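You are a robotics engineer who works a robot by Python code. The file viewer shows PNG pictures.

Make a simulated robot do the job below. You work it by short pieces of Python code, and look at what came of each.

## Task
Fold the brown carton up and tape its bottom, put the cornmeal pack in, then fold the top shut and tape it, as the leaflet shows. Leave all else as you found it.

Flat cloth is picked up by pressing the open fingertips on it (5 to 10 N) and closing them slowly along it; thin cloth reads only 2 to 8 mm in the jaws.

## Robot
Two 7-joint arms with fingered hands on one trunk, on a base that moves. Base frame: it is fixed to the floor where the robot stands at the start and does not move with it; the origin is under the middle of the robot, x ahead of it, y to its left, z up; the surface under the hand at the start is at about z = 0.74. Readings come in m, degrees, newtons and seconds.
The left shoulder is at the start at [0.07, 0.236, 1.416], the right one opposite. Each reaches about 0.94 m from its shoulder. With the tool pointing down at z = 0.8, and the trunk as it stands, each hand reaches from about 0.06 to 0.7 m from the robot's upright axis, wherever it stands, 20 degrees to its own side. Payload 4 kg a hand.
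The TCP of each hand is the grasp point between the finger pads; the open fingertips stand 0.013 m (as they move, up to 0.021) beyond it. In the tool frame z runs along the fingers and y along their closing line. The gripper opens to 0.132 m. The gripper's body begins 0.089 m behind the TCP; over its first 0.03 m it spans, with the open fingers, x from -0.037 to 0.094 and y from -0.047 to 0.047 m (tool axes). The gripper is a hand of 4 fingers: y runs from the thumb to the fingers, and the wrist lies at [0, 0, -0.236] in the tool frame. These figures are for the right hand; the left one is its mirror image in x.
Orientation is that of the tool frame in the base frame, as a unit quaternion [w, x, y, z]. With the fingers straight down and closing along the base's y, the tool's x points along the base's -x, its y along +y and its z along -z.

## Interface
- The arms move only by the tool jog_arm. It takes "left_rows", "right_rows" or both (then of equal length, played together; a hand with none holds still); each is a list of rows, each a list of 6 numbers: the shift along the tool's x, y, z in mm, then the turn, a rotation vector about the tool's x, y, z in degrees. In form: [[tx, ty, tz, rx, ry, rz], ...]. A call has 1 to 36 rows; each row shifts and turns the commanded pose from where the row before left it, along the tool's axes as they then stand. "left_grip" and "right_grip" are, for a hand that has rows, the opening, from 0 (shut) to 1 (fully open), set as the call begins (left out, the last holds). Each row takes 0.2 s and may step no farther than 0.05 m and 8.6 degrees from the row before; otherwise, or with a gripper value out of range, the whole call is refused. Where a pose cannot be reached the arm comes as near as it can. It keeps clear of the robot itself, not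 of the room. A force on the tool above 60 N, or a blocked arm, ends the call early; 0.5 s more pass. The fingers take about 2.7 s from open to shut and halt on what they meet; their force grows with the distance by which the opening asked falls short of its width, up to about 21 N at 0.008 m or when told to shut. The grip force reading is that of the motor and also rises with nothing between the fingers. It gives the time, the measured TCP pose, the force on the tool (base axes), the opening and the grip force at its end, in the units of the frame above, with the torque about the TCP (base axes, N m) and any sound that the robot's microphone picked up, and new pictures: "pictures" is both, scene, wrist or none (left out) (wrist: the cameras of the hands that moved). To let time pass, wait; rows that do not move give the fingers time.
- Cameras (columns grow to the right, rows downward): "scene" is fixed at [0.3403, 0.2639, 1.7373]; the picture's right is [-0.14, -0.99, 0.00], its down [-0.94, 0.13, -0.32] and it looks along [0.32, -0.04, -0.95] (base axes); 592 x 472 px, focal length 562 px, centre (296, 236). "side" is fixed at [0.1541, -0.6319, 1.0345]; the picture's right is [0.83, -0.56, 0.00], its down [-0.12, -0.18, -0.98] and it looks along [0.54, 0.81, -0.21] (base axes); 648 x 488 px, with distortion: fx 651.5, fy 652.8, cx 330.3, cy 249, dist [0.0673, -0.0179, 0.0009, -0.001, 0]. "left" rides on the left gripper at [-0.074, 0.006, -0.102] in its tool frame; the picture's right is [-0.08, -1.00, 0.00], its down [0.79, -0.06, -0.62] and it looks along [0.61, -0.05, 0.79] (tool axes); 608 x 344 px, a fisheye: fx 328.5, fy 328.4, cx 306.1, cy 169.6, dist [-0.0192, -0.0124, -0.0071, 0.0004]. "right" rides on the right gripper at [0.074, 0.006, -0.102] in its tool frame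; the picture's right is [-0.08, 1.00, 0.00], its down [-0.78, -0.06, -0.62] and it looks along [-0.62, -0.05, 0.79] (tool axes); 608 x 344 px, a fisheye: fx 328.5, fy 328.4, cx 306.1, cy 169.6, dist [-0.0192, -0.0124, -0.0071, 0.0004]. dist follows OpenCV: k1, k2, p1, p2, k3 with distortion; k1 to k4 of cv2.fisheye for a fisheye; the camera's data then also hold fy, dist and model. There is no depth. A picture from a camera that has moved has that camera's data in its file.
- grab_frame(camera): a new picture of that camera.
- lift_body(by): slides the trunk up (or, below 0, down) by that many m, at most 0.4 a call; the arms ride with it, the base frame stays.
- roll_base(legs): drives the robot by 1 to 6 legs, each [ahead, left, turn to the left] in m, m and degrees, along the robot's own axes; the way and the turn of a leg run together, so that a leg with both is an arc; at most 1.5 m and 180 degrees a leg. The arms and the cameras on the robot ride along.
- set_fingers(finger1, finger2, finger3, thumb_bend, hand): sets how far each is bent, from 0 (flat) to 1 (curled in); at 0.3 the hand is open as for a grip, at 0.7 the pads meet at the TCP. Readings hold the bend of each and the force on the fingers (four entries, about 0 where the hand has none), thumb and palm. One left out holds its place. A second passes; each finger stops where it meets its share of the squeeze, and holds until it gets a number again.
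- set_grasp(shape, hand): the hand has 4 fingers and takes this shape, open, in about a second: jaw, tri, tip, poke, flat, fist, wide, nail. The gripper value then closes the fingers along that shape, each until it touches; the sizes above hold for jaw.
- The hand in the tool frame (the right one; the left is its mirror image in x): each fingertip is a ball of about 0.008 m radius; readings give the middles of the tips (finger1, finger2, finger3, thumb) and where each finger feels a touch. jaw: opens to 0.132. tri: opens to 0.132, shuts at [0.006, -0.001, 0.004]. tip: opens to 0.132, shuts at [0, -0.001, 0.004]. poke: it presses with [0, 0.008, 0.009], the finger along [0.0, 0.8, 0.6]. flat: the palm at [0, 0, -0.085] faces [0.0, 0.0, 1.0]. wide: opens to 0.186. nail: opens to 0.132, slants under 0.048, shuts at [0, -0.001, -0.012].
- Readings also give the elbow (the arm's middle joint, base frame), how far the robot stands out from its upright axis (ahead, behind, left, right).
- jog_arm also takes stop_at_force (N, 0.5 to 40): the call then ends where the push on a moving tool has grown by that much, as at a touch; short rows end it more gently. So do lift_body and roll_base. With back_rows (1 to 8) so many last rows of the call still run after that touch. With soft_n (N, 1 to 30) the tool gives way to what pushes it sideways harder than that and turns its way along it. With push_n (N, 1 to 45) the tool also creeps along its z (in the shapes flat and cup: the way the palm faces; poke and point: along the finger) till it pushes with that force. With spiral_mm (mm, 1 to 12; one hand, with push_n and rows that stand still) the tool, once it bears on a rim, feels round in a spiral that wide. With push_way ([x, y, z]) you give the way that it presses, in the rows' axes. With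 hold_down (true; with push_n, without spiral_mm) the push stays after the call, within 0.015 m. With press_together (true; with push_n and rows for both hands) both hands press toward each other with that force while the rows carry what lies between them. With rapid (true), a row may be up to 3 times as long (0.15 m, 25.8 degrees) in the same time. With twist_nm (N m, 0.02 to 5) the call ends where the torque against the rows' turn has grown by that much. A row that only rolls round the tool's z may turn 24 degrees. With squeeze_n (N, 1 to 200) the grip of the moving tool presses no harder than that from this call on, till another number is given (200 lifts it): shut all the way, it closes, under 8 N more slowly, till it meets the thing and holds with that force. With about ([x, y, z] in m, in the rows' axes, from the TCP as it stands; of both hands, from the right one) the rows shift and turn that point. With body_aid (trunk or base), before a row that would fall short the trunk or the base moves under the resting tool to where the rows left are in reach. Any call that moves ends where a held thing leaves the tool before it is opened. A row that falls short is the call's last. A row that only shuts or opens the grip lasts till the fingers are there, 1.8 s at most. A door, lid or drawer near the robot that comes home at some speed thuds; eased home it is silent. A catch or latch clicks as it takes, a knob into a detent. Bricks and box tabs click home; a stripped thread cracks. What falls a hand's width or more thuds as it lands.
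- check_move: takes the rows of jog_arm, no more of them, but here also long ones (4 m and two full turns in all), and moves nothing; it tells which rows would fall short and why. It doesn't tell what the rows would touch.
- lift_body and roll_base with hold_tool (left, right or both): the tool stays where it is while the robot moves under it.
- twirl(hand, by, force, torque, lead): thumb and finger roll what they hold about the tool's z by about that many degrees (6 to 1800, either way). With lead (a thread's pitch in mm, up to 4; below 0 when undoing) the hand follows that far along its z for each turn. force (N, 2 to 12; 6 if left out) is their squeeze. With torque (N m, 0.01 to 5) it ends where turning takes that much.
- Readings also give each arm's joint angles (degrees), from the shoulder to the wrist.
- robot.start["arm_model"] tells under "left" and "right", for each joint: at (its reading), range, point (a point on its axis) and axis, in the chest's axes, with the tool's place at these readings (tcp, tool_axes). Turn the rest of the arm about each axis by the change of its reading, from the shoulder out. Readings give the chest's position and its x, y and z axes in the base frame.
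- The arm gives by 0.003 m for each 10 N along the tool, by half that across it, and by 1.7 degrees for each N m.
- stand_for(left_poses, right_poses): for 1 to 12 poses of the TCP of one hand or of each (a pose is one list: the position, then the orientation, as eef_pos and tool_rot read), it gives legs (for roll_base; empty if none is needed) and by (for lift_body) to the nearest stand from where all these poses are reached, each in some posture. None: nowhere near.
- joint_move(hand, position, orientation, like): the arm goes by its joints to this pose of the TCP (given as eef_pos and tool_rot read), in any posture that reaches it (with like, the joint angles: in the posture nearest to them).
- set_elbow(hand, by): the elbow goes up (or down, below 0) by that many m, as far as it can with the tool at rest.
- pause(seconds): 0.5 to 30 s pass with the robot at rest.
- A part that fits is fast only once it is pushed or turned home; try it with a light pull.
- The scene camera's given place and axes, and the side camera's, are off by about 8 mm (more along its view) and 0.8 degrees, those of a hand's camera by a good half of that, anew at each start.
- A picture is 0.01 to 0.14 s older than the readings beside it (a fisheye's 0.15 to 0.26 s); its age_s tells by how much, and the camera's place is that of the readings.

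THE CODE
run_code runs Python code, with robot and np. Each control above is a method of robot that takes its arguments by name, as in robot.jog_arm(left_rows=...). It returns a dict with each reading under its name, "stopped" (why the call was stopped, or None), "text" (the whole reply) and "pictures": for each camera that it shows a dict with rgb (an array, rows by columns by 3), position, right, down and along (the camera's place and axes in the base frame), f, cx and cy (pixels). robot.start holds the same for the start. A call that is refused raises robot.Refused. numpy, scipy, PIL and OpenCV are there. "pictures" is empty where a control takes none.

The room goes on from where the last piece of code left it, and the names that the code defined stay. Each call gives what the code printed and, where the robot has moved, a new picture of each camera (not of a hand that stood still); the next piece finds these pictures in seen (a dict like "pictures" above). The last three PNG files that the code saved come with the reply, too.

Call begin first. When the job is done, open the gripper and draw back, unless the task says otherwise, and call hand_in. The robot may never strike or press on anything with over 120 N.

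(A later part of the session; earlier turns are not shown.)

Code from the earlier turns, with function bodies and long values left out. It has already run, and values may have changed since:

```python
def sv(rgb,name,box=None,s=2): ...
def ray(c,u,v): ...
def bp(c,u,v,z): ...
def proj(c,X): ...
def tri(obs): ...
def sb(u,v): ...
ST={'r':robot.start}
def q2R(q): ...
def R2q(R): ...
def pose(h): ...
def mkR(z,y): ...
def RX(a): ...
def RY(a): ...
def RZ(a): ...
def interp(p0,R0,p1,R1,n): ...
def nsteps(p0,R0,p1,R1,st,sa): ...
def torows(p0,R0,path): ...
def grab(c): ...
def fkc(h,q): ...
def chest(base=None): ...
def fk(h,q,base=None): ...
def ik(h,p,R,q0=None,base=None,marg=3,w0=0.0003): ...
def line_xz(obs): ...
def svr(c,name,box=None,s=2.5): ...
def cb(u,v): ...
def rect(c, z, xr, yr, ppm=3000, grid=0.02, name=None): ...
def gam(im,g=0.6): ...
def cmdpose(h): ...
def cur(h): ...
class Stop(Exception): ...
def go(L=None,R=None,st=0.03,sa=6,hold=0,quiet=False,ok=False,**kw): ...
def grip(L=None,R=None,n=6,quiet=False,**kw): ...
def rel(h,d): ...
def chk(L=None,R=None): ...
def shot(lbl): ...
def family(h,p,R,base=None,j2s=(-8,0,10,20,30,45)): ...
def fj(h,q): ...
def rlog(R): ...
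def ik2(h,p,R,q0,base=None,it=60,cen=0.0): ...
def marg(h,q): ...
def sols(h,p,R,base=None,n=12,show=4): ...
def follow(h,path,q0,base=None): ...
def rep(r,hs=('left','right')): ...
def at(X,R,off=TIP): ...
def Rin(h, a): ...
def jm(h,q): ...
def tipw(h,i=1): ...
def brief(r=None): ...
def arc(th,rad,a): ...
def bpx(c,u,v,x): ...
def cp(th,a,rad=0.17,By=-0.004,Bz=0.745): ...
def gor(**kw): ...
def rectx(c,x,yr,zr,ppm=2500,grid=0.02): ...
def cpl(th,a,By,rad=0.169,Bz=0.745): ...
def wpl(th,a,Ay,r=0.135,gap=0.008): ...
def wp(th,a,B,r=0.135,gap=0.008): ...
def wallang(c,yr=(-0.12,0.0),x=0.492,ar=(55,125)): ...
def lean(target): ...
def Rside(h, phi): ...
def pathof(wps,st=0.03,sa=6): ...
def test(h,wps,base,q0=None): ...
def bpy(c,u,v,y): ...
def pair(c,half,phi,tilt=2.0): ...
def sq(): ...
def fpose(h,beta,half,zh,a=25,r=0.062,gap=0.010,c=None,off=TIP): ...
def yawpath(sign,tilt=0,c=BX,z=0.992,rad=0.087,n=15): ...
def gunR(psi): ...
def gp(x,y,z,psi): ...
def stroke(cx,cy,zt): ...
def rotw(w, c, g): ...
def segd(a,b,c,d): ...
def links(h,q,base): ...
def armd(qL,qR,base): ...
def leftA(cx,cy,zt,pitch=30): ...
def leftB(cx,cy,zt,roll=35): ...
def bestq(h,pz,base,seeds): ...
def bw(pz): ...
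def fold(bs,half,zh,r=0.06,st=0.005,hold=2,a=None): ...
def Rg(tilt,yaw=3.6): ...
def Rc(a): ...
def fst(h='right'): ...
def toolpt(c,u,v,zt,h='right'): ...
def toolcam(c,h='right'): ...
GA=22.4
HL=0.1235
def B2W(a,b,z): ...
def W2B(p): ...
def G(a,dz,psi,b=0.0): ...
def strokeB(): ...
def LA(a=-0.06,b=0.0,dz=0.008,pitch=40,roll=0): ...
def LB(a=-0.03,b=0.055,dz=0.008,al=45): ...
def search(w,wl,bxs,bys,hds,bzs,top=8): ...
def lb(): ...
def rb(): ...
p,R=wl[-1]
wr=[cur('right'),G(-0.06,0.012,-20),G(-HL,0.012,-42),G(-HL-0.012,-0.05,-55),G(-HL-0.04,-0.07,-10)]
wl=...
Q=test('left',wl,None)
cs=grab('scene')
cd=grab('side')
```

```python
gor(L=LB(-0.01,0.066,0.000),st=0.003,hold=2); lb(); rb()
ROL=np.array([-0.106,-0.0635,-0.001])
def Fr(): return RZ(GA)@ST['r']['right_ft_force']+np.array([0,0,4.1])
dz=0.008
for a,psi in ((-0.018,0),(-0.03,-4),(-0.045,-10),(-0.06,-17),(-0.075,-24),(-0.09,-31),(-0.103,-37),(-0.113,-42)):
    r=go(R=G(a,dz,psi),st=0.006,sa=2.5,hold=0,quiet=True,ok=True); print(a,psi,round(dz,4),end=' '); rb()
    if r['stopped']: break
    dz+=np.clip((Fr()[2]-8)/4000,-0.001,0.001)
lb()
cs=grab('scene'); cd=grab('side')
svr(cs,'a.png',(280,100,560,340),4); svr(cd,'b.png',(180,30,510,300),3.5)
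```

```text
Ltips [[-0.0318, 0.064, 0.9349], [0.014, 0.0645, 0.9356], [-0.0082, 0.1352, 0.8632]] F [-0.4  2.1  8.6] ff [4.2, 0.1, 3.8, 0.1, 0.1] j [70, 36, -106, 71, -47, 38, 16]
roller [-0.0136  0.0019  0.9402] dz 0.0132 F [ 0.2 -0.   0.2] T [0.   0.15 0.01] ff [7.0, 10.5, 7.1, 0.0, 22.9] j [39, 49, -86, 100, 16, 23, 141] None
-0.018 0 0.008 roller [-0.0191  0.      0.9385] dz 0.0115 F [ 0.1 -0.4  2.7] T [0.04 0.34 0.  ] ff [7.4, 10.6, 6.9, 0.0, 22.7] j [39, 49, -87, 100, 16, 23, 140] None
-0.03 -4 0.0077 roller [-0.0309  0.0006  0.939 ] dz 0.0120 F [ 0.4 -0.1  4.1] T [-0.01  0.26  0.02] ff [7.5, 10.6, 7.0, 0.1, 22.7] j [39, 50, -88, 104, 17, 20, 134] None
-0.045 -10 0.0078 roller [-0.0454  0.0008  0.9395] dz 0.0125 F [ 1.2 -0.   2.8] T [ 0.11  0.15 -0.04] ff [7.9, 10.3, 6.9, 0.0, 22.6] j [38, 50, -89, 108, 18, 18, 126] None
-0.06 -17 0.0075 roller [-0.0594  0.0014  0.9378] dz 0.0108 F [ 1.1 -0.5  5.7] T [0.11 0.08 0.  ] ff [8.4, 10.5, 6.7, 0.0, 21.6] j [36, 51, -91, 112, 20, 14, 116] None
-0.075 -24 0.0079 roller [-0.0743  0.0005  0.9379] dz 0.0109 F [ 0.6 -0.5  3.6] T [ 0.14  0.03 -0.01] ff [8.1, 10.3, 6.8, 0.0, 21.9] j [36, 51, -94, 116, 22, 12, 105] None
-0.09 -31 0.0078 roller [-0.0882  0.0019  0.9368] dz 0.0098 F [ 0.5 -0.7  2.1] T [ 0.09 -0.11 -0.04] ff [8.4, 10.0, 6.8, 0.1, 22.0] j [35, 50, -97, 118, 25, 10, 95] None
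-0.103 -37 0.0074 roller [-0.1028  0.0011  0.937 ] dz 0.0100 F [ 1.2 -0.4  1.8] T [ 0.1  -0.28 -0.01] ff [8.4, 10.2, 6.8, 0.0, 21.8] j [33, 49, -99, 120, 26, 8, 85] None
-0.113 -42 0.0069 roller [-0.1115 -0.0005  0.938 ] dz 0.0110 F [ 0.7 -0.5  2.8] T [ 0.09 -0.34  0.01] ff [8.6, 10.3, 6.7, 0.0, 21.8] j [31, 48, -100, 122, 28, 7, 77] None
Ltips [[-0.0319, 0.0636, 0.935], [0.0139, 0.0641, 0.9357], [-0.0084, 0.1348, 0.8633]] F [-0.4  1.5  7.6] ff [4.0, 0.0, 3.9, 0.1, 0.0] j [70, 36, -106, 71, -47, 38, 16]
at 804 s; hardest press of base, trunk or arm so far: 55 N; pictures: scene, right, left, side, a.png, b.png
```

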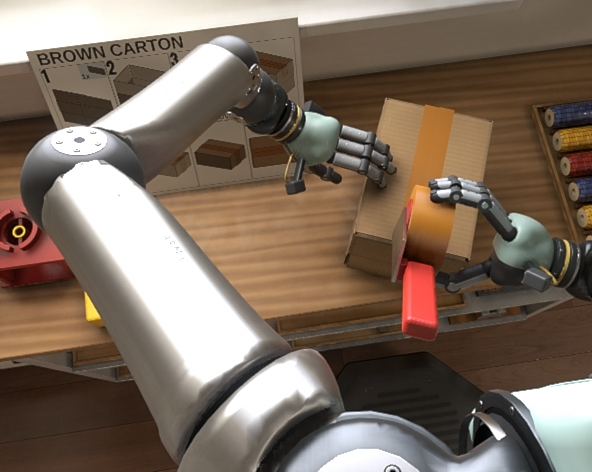

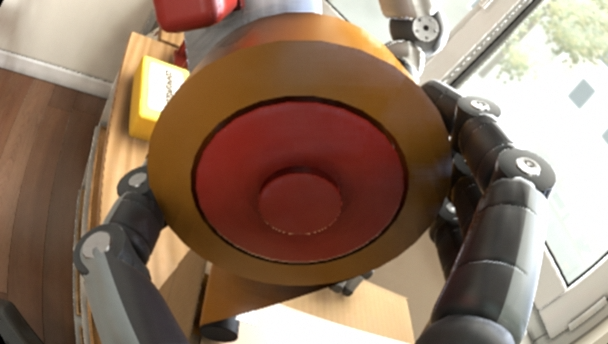

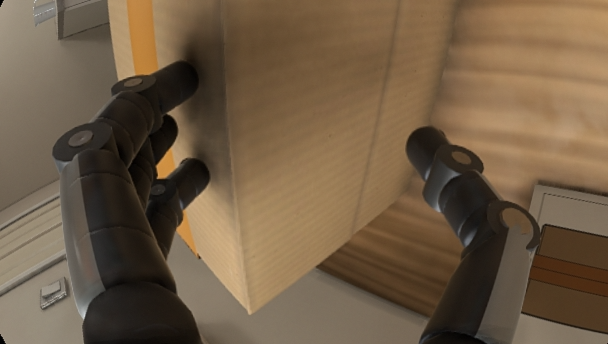

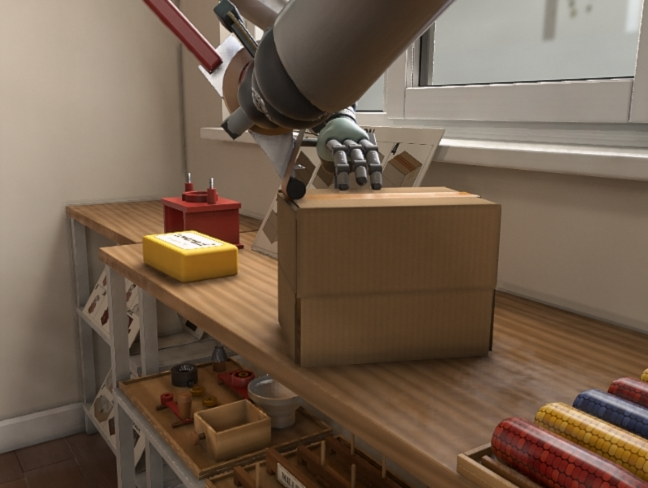

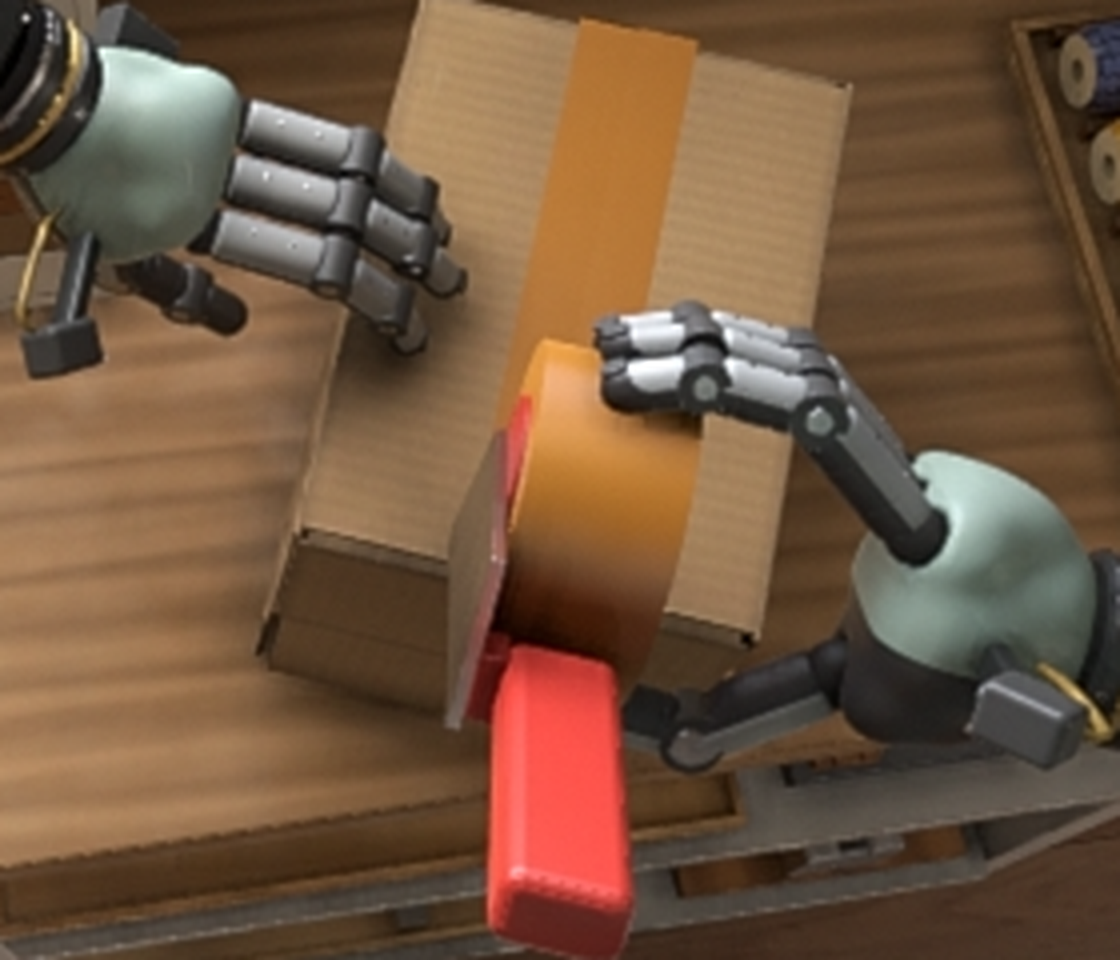

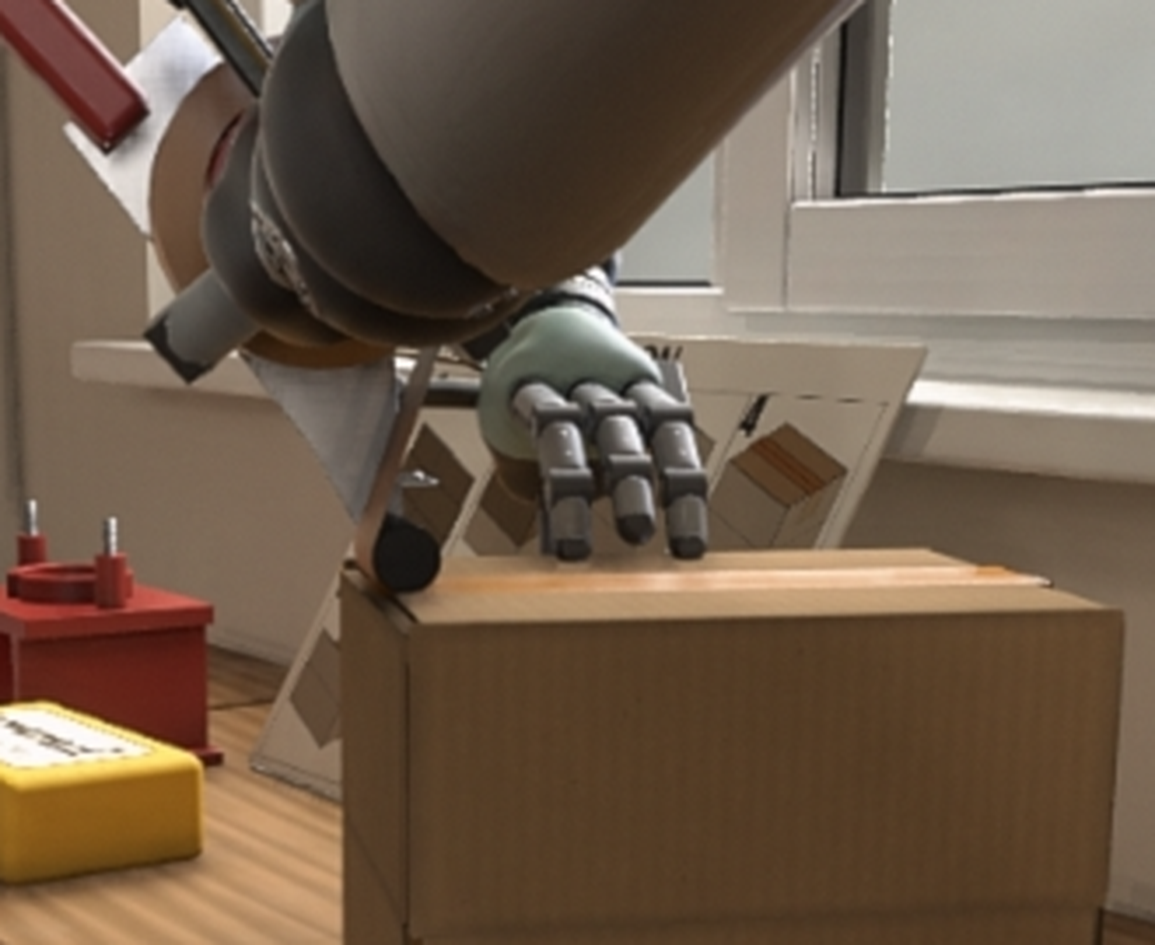

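```python
gor(L=LB(-0.01,0.066,-0.004),st=0.003,hold=1); lb()
for a,dz,psi in ((-0.120,0.007,-46),(-0.126,0.006,-51),(-0.130,0.002,-55),(-0.1315,-0.004,-58),(-0.1315,-0.012,-60)):
    r=go(R=G(a,dz,psi),st=0.003,sa=2,hold=1,quiet=True,ok=True); print(a,dz,psi,end=' '); rb()
    if r['stopped'] or Fr()[0]<-8: break
lb()
cs=grab('scene'); cd=grab('side')
svr(cs,'a.png',(280,100,560,340),4); svr(cd,'b.png',(180,60,400,300),4.5)
```

```text
Ltips [[-0.0319, 0.0605, 0.9345], [0.0145, 0.061, 0.9345], [-0.0078, 0.1329, 0.8605]] F [ 0.3  1.2 11.6] ff [6.0, 0.1, 5.9, 0.0, 0.0] j [70, 36, -106, 70, -47, 38, 15]
-0.12 0.007 -46 roller [-0.118   0.0008  0.9362] dz 0.0092 F [ 0.7 -0.9  3.3] T [ 0.04 -0.43 -0.03] ff [8.7, 10.3, 6.8, 0.1, 21.9] j [30, 48, -101, 122, 28, 6, 72] None
-0.126 0.006 -51 roller [-0.1244  0.0004  0.9347] dz 0.0077 F [-0.2 -0.7 -4.6] T [-0.01 -0.07 -0.02] ff [6.8, 9.3, 6.4, 0.1, 24.4] j [29, 47, -102, 122, 29, 6, 65] None
-0.13 0.002 -55 roller [-0.1307  0.0011  0.931 ] dz 0.0040 F [ 0.4  0.3 -4.7] T [-0.03 -0.05  0.02] ff [6.8, 9.2, 6.4, 0.0, 24.4] j [28, 45, -104, 121, 31, 6, 59] None
-0.1315 -0.004 -58 roller [-0.1329  0.0011  0.9243] dz -0.0027 F [-1.7 -0.9 -4.3] T [-0.03  0.09  0.04] ff [6.7, 9.1, 6.3, 0.1, 24.5] j [27, 44, -105, 120, 32, 7, 56] None
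-0.1315 -0.012 -60 roller [-0.1328 -0.0011  0.9149] dz -0.0121 F [-2.7  1.  -4.3] T [-0.01  0.17  0.01] ff [6.5, 9.0, 6.2, 0.1, 24.9] j [26, 44, -105, 118, 33, 8, 53] None
Ltips [[-0.0319, 0.0607, 0.9342], [0.0145, 0.0612, 0.9343], [-0.0077, 0.1331, 0.8603]] F [ 0.5  1.5 10.7] ff [6.0, 0.1, 5.9, 0.0, 0.0] j [70, 36, -106, 70, -47, 38, 16]
at 812 s; hardest press of base, trunk or arm so far: 55 N; pictures: scene, right, side, a.png, b.png
```

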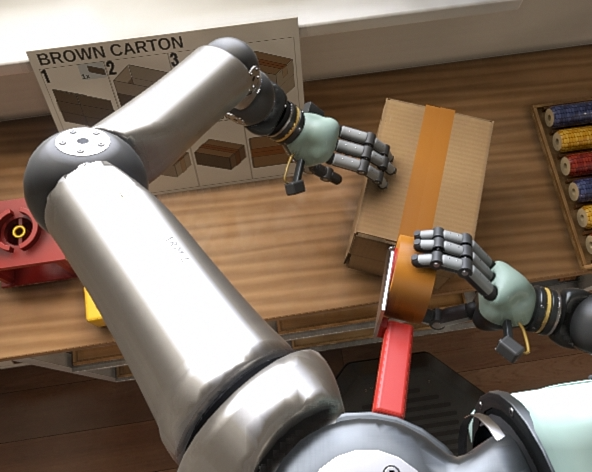

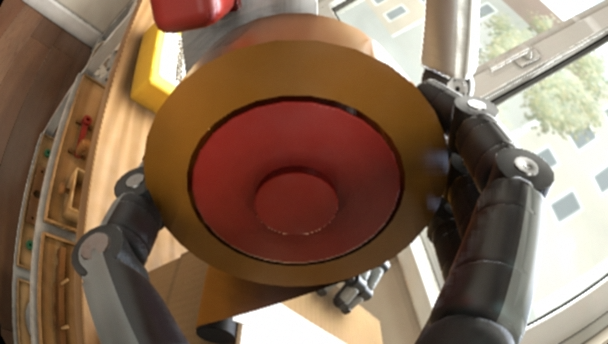

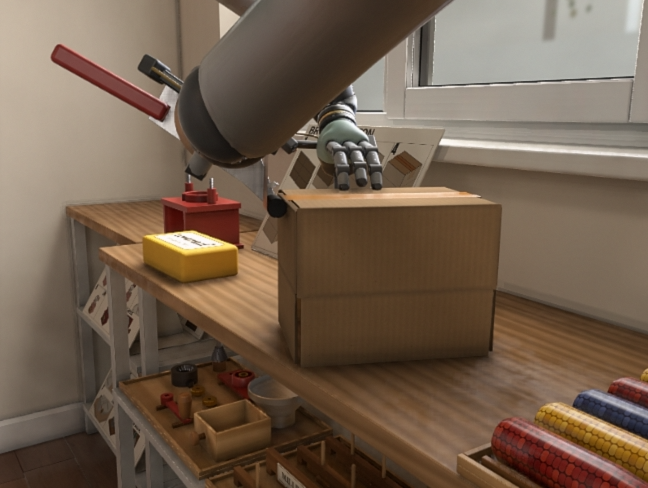

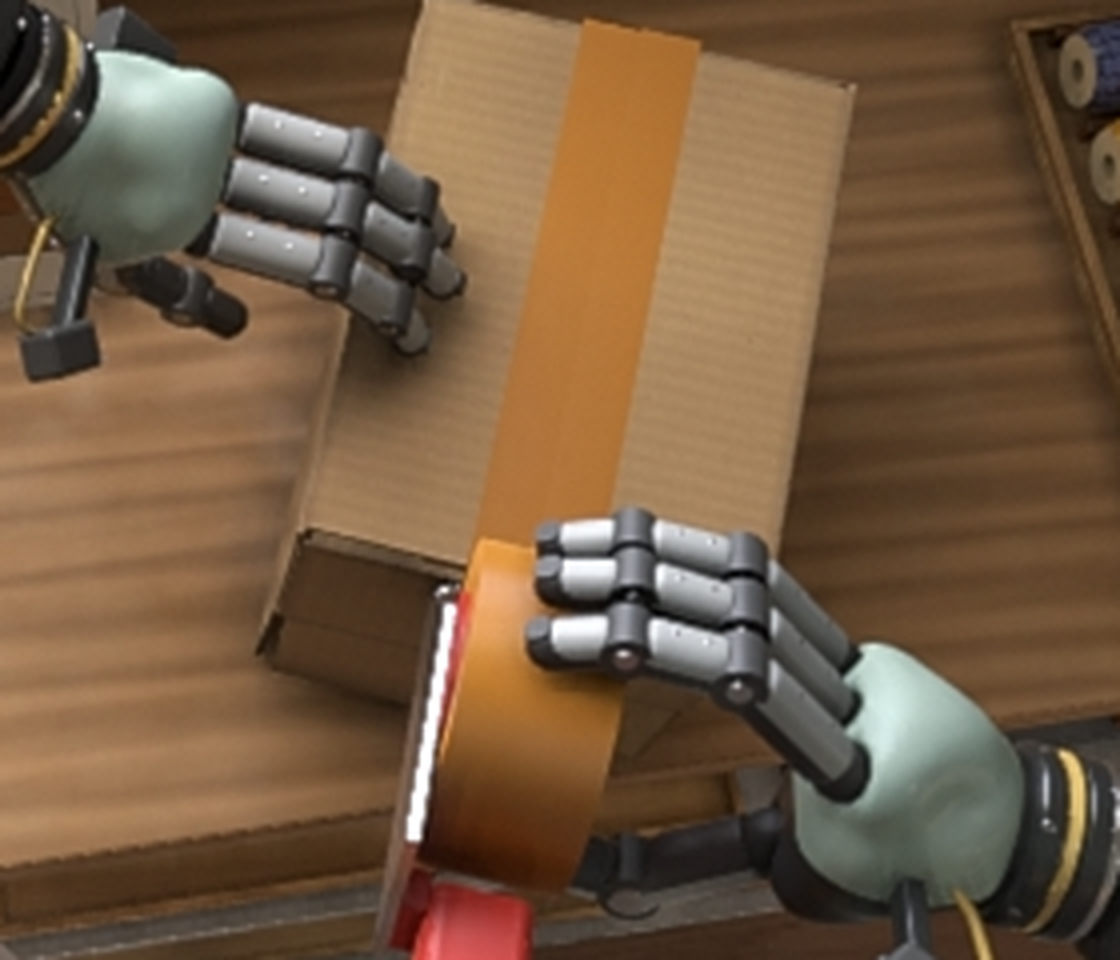

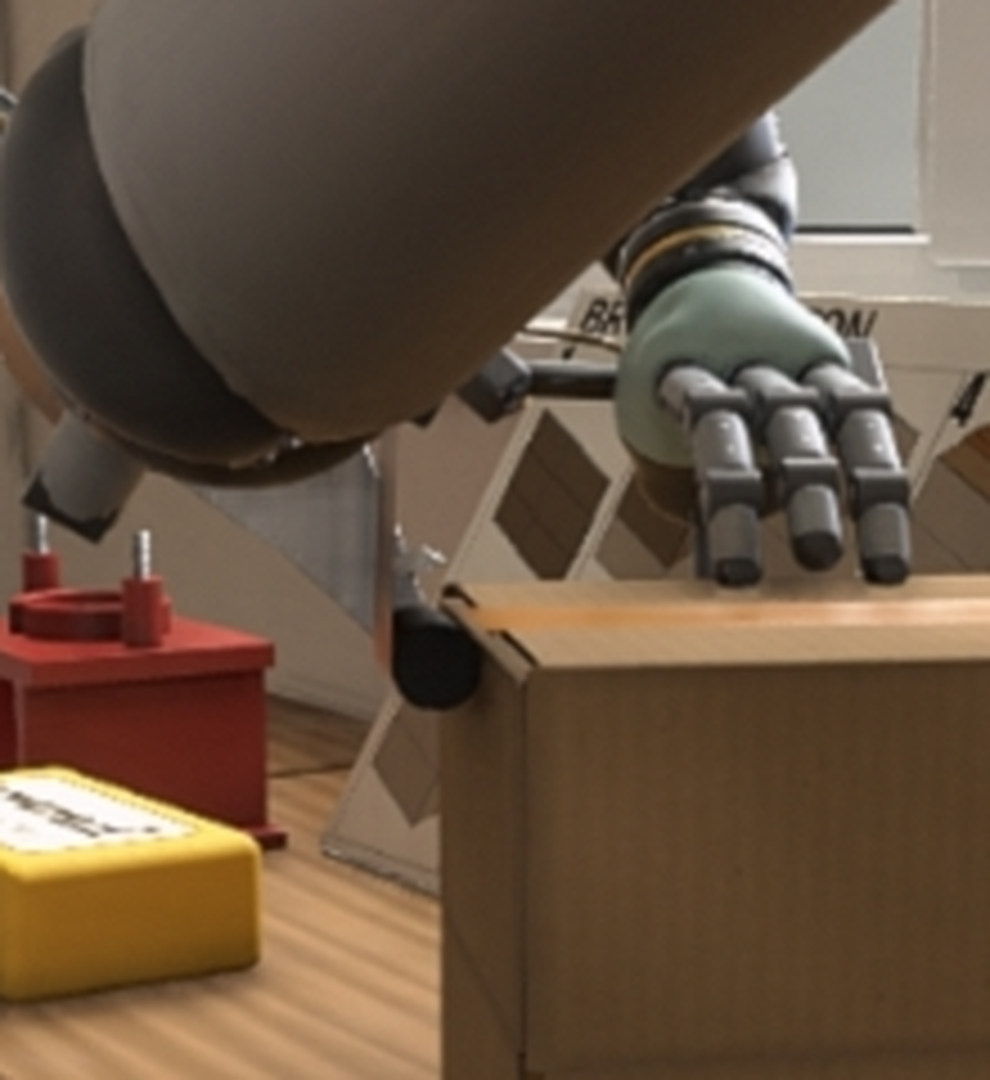

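```python
a=-0.1285
for dz in (-0.012,-0.02,-0.03,-0.042,-0.054,-0.066):
    r=go(R=G(a,dz,-60),st=0.004,sa=2,hold=1,quiet=True,ok=True); print(round(a,4),dz,end=' '); rb()
    if r['stopped'] or Fr()[0]<-9: break
    a+=np.clip((Fr()[0]+5.5)/2000,-0.001,0.001)
lb(); aw=a
cs=grab('scene'); cd=grab('side')
svr(cs,'a.png',(280,100,560,340),4); svr(cd,'b.png',(180,100,400,340),4.5)
```

```text
-0.1285 -0.012 roller [-0.1327  0.0001  0.9155] dz -0.0115 F [-4.7 -0.2 -2.9] T [-0.06  0.41 -0.02] ff [5.9, 8.6, 6.3, 0.0, 25.1] j [26, 44, -105, 118, 32, 8, 54] None
-0.1281 -0.02 roller [-0.1318  0.0016  0.9062] dz -0.0208 F [-5.4 -0.1 -3.5] T [-0.03  0.49 -0.02] ff [5.7, 8.1, 6.4, 0.0, 24.6] j [26, 43, -104, 116, 33, 9, 55] None
-0.128 -0.03 roller [-0.1319  0.      0.8971] dz -0.0299 F [-6.2 -0.9 -3.7] T [-0.03  0.51 -0.04] ff [5.7, 8.2, 6.3, 0.1, 24.7] j [25, 43, -104, 115, 33, 10, 55] None
-0.1284 -0.042 roller [-0.1311  0.0007  0.8847] dz -0.0423 F [-4.4  0.  -4. ] T [-0.09  0.42  0.02] ff [5.7, 8.2, 6.4, 0.1, 24.5] j [24, 42, -104, 112, 33, 12, 55] None
-0.1279 -0.054 roller [-0.1327  0.0002  0.874 ] dz -0.0530 F [-4.6 -0.1 -3.8] T [-0.01  0.35  0.01] ff [6.3, 8.3, 6.1, 0.1, 24.6] j [24, 41, -105, 110, 34, 13, 56] None
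-0.1274 -0.066 roller [-0.1315  0.0003  0.8625] dz -0.0645 F [-5.6 -0.7 -3.4] T [-0.02  0.45  0.  ] ff [6.2, 8.2, 6.0, 0.0, 24.9] j [24, 40, -105, 107, 35, 14, 57] None
Ltips [[-0.0314, 0.0604, 0.9342], [0.015, 0.0609, 0.9341], [-0.0076, 0.1331, 0.8604]] F [ 2.2  1.5 10.7] ff [5.8, 0.0, 5.8, 0.0, 0.0] j [70, 35, -106, 70, -47, 38, 16]
at 818 s; hardest press of base, trunk or arm so far: 55 N; pictures: scene, right, side, a.png, b.png
```

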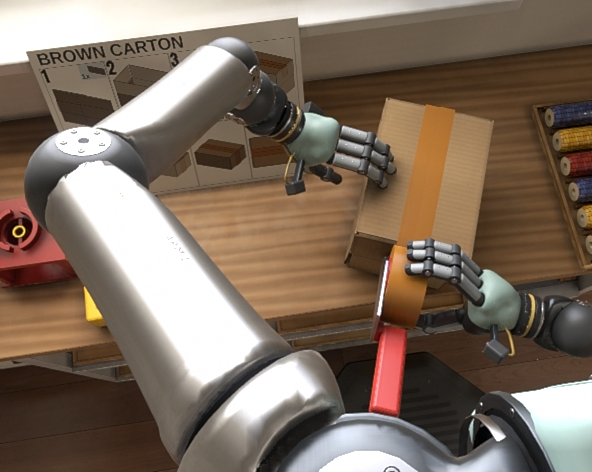

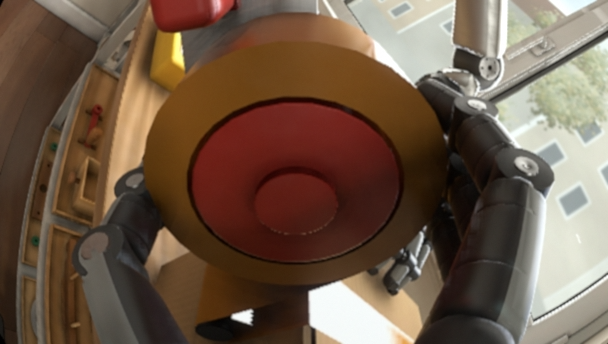

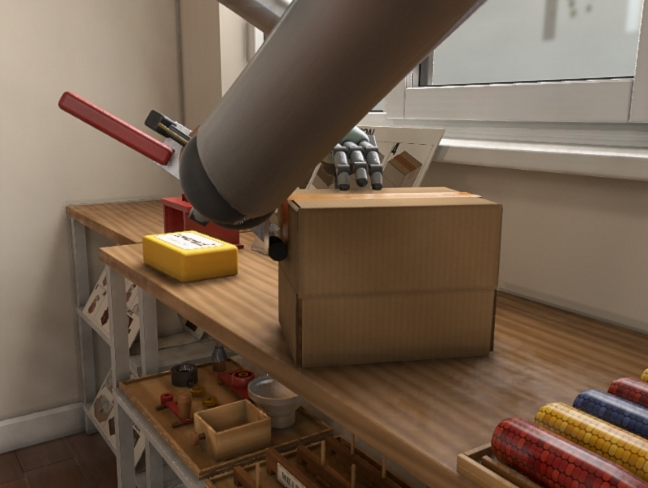

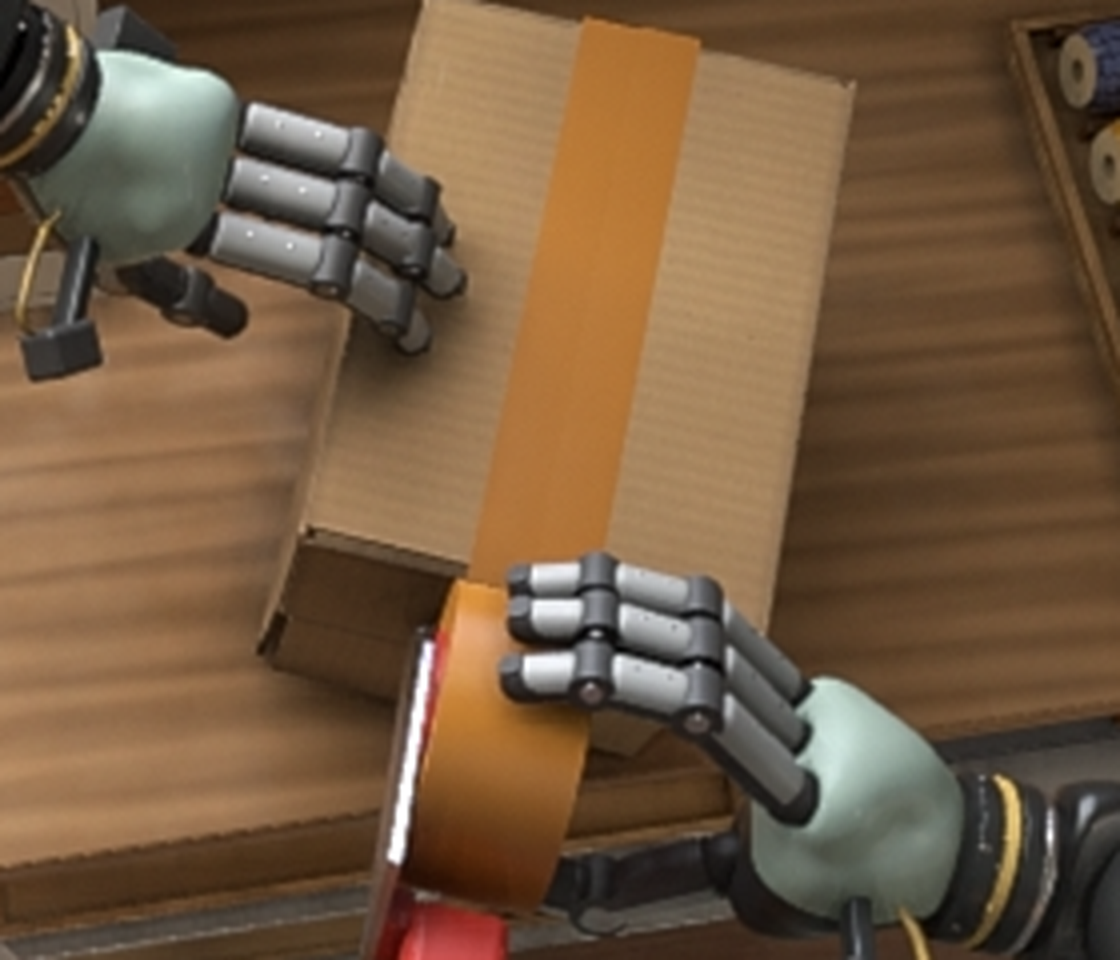

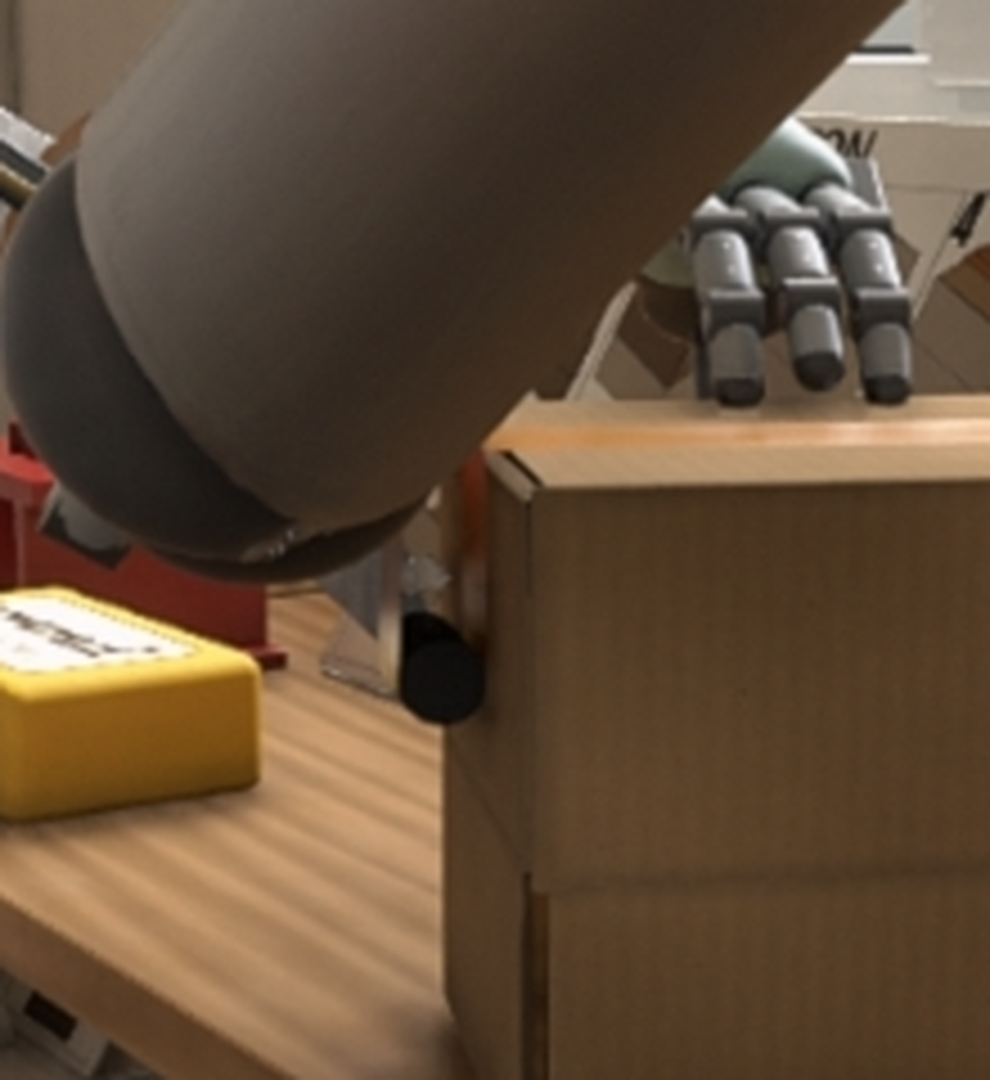

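```python
def extra():
    t=ST['r']['text']
    known=('time','left_','right_','trunk travel','robot x','stands out','chest','left joints allow','right joints allow','hardest press of base, trunk or arm so far: 55 N','stops so far','at ')
    for l in t.split('\n'):
        if not l.startswith(known) and l.strip(): print('  >',l[:200])
for psi in (-54,-48,-43,-39,-35,-31):
    t=np.radians(-psi); off=max(0.012,0.025*np.cos(t)-0.011*np.sin(t))
    r=go(R=G(-0.1285+0.012-off,-0.066,psi),st=0.004,sa=2,hold=1,quiet=True,ok=True); print(psi,end=' '); rb(); extra()
    if r['stopped'] or Fr()[0]<-9: break
lb()
cs=grab('scene'); cd=grab('side')
svr(seen['right'] if False else grab('right'),'a.png',(130,250,400,344),4); svr(cd,'b.png',(220,160,340,300),8)
```

```text
-54 roller [-0.1326  0.0005  0.8601] dz -0.0669 F [-3.2 -1.  -4.1] T [-0.06  0.31 -0.07] ff [6.3, 8.4, 6.2, 0.0, 24.4] j [24, 41, -104, 108, 33, 14, 64] None
-48 roller [-0.1317 -0.0024  0.8612] dz -0.0658 F [-2.6  0.5 -3.8] T [-0.04  0.36 -0.07] ff [6.1, 8.3, 6.2, 0.1, 24.8] j [24, 42, -102, 108, 31, 15, 70] None
-43 roller [-0.1314 -0.0009  0.8608] dz -0.0662 F [-3.5 -0.1 -3.9] T [-0.05  0.42 -0.08] ff [5.9, 8.2, 6.3, 0.0, 24.9] j [25, 42, -100, 108, 30, 15, 76] None
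-39 roller [-0.1329 -0.0004  0.8617] dz -0.0653 F [-5.7 -1.2 -3.5] T [-0.1   0.3   0.02] ff [6.1, 7.9, 6.2, 0.0, 25.5] j [25, 43, -99, 109, 29, 15, 80] None
  > heard: snap
-35 roller [-0.1376  0.      0.8626] dz -0.0644 F [-7.8 -2.  -0.7] T [-0.07  0.36  0.04] ff [6.5, 7.8, 5.8, 0.0, 25.7] j [25, 44, -98, 109, 28, 15, 85] None
-31 roller [-0.1413  0.0012  0.8645] dz -0.0625 F [-9.6 -1.6  2.2] T [-0.12  0.44 -0.03] ff [6.3, 7.8, 5.8, 0.0, 26.0] j [26, 44, -99, 108, 28, 16, 91] None
Ltips [[-0.0306, 0.0614, 0.9344], [0.0158, 0.0621, 0.9343], [-0.0071, 0.134, 0.8604]] F [ 2.4  2.2 10.9] ff [5.3, 0.1, 5.5, 0.0, 0.0] j [70, 35, -106, 69, -47, 38, 16]
at 824 s; hardest press of base, trunk or arm so far: 55 N; pictures: scene, right, side, a.png, b.png
```

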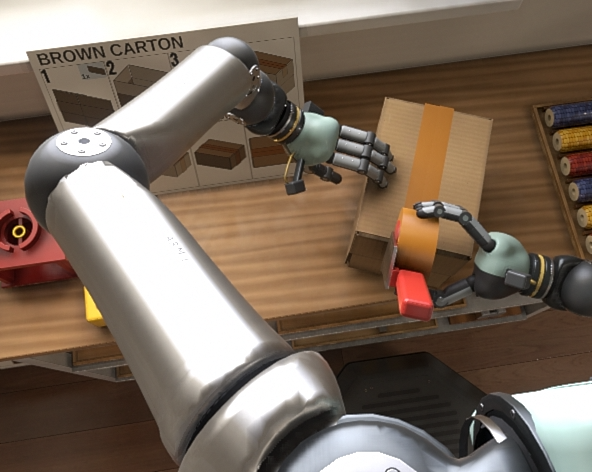

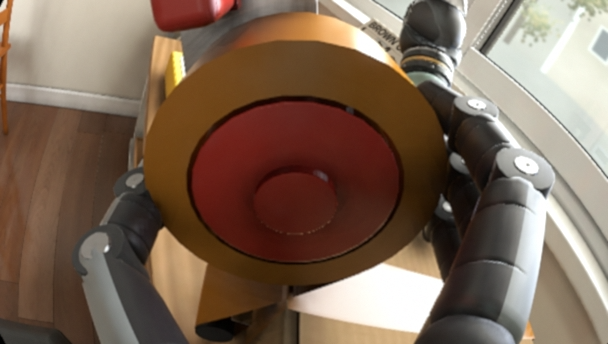

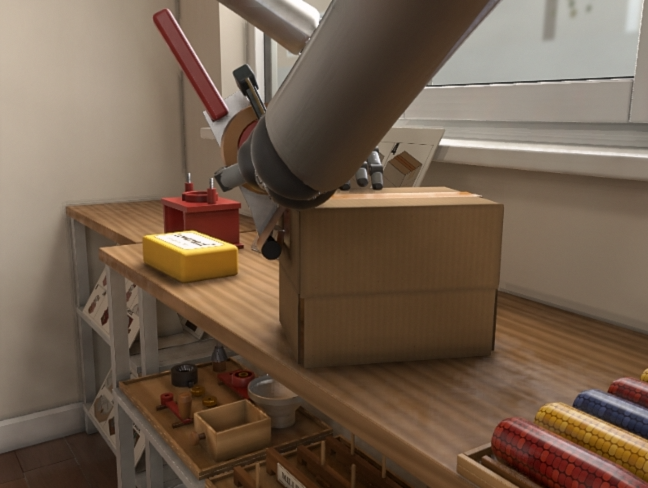

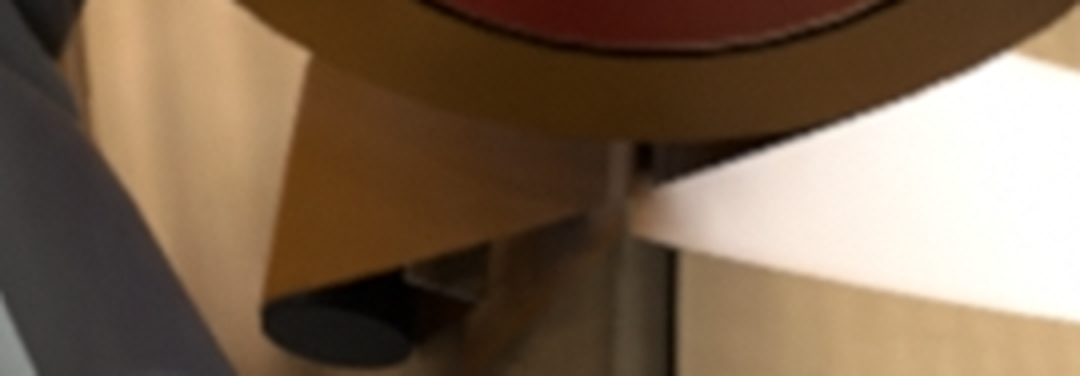

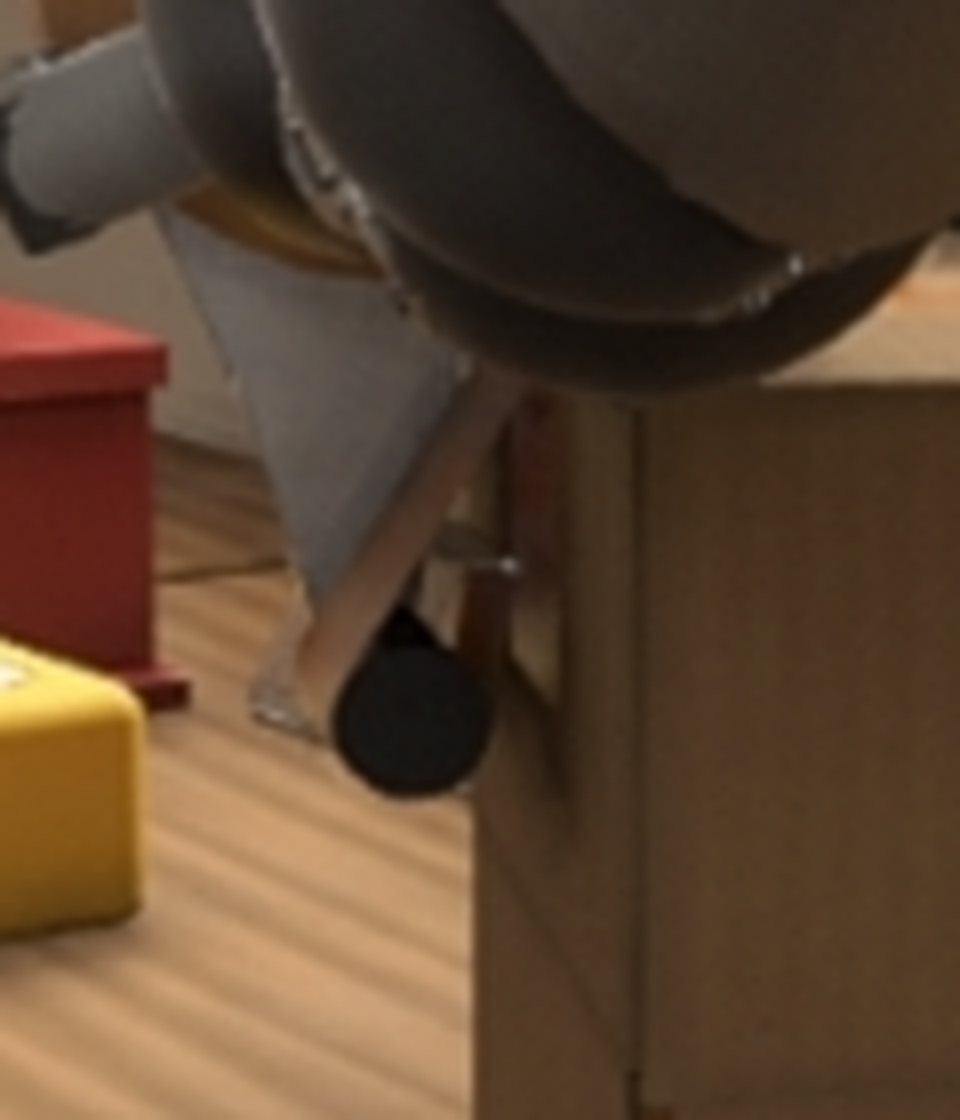

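```python
gor(R=[G(-0.15,-0.062,-34),G(-0.165,-0.05,-34)],st=0.005,sa=2,hold=1); rb(); extra()
gor(R=[G(-0.17,0.03,-30),G(-0.14,0.06,-15,-0.10)],st=0.015,sa=4,hold=1); rb(); lb()
cs=grab('scene'); cd=grab('side')
svr(cs,'a.png',(310,80,520,310),4.5); svr(cd,'b.png',(240,160,520,380),4)
```

```text
roller [-0.1654  0.0007  0.8773] dz -0.0497 F [ 0.1 -0.4 -3.6] T [-0.02 -0.06  0.  ] ff [7.1, 9.1, 7.0, 0.0, 24.2] j [24, 43, -100, 113, 30, 12, 82] None
roller [-0.1404 -0.1     0.9867] dz 0.0597 F [ 0.5  0.4 -3.7] T [-0.06 -0.07  0.02] ff [7.2, 9.1, 6.9, 0.0, 23.2] j [31, 70, -97, 133, 24, 16, 108] None
Ltips [[-0.0306, 0.0609, 0.9343], [0.0158, 0.0615, 0.9342], [-0.0068, 0.1334, 0.8603]] F [ 1.3  0.6 11.5] ff [5.6, 0.0, 6.0, 0.0, 0.0] j [70, 36, -106, 70, -47, 38, 16]
at 829 s; hardest press of base, trunk or arm so far: 55 N; pictures: scene, right, side, a.png, b.png
```

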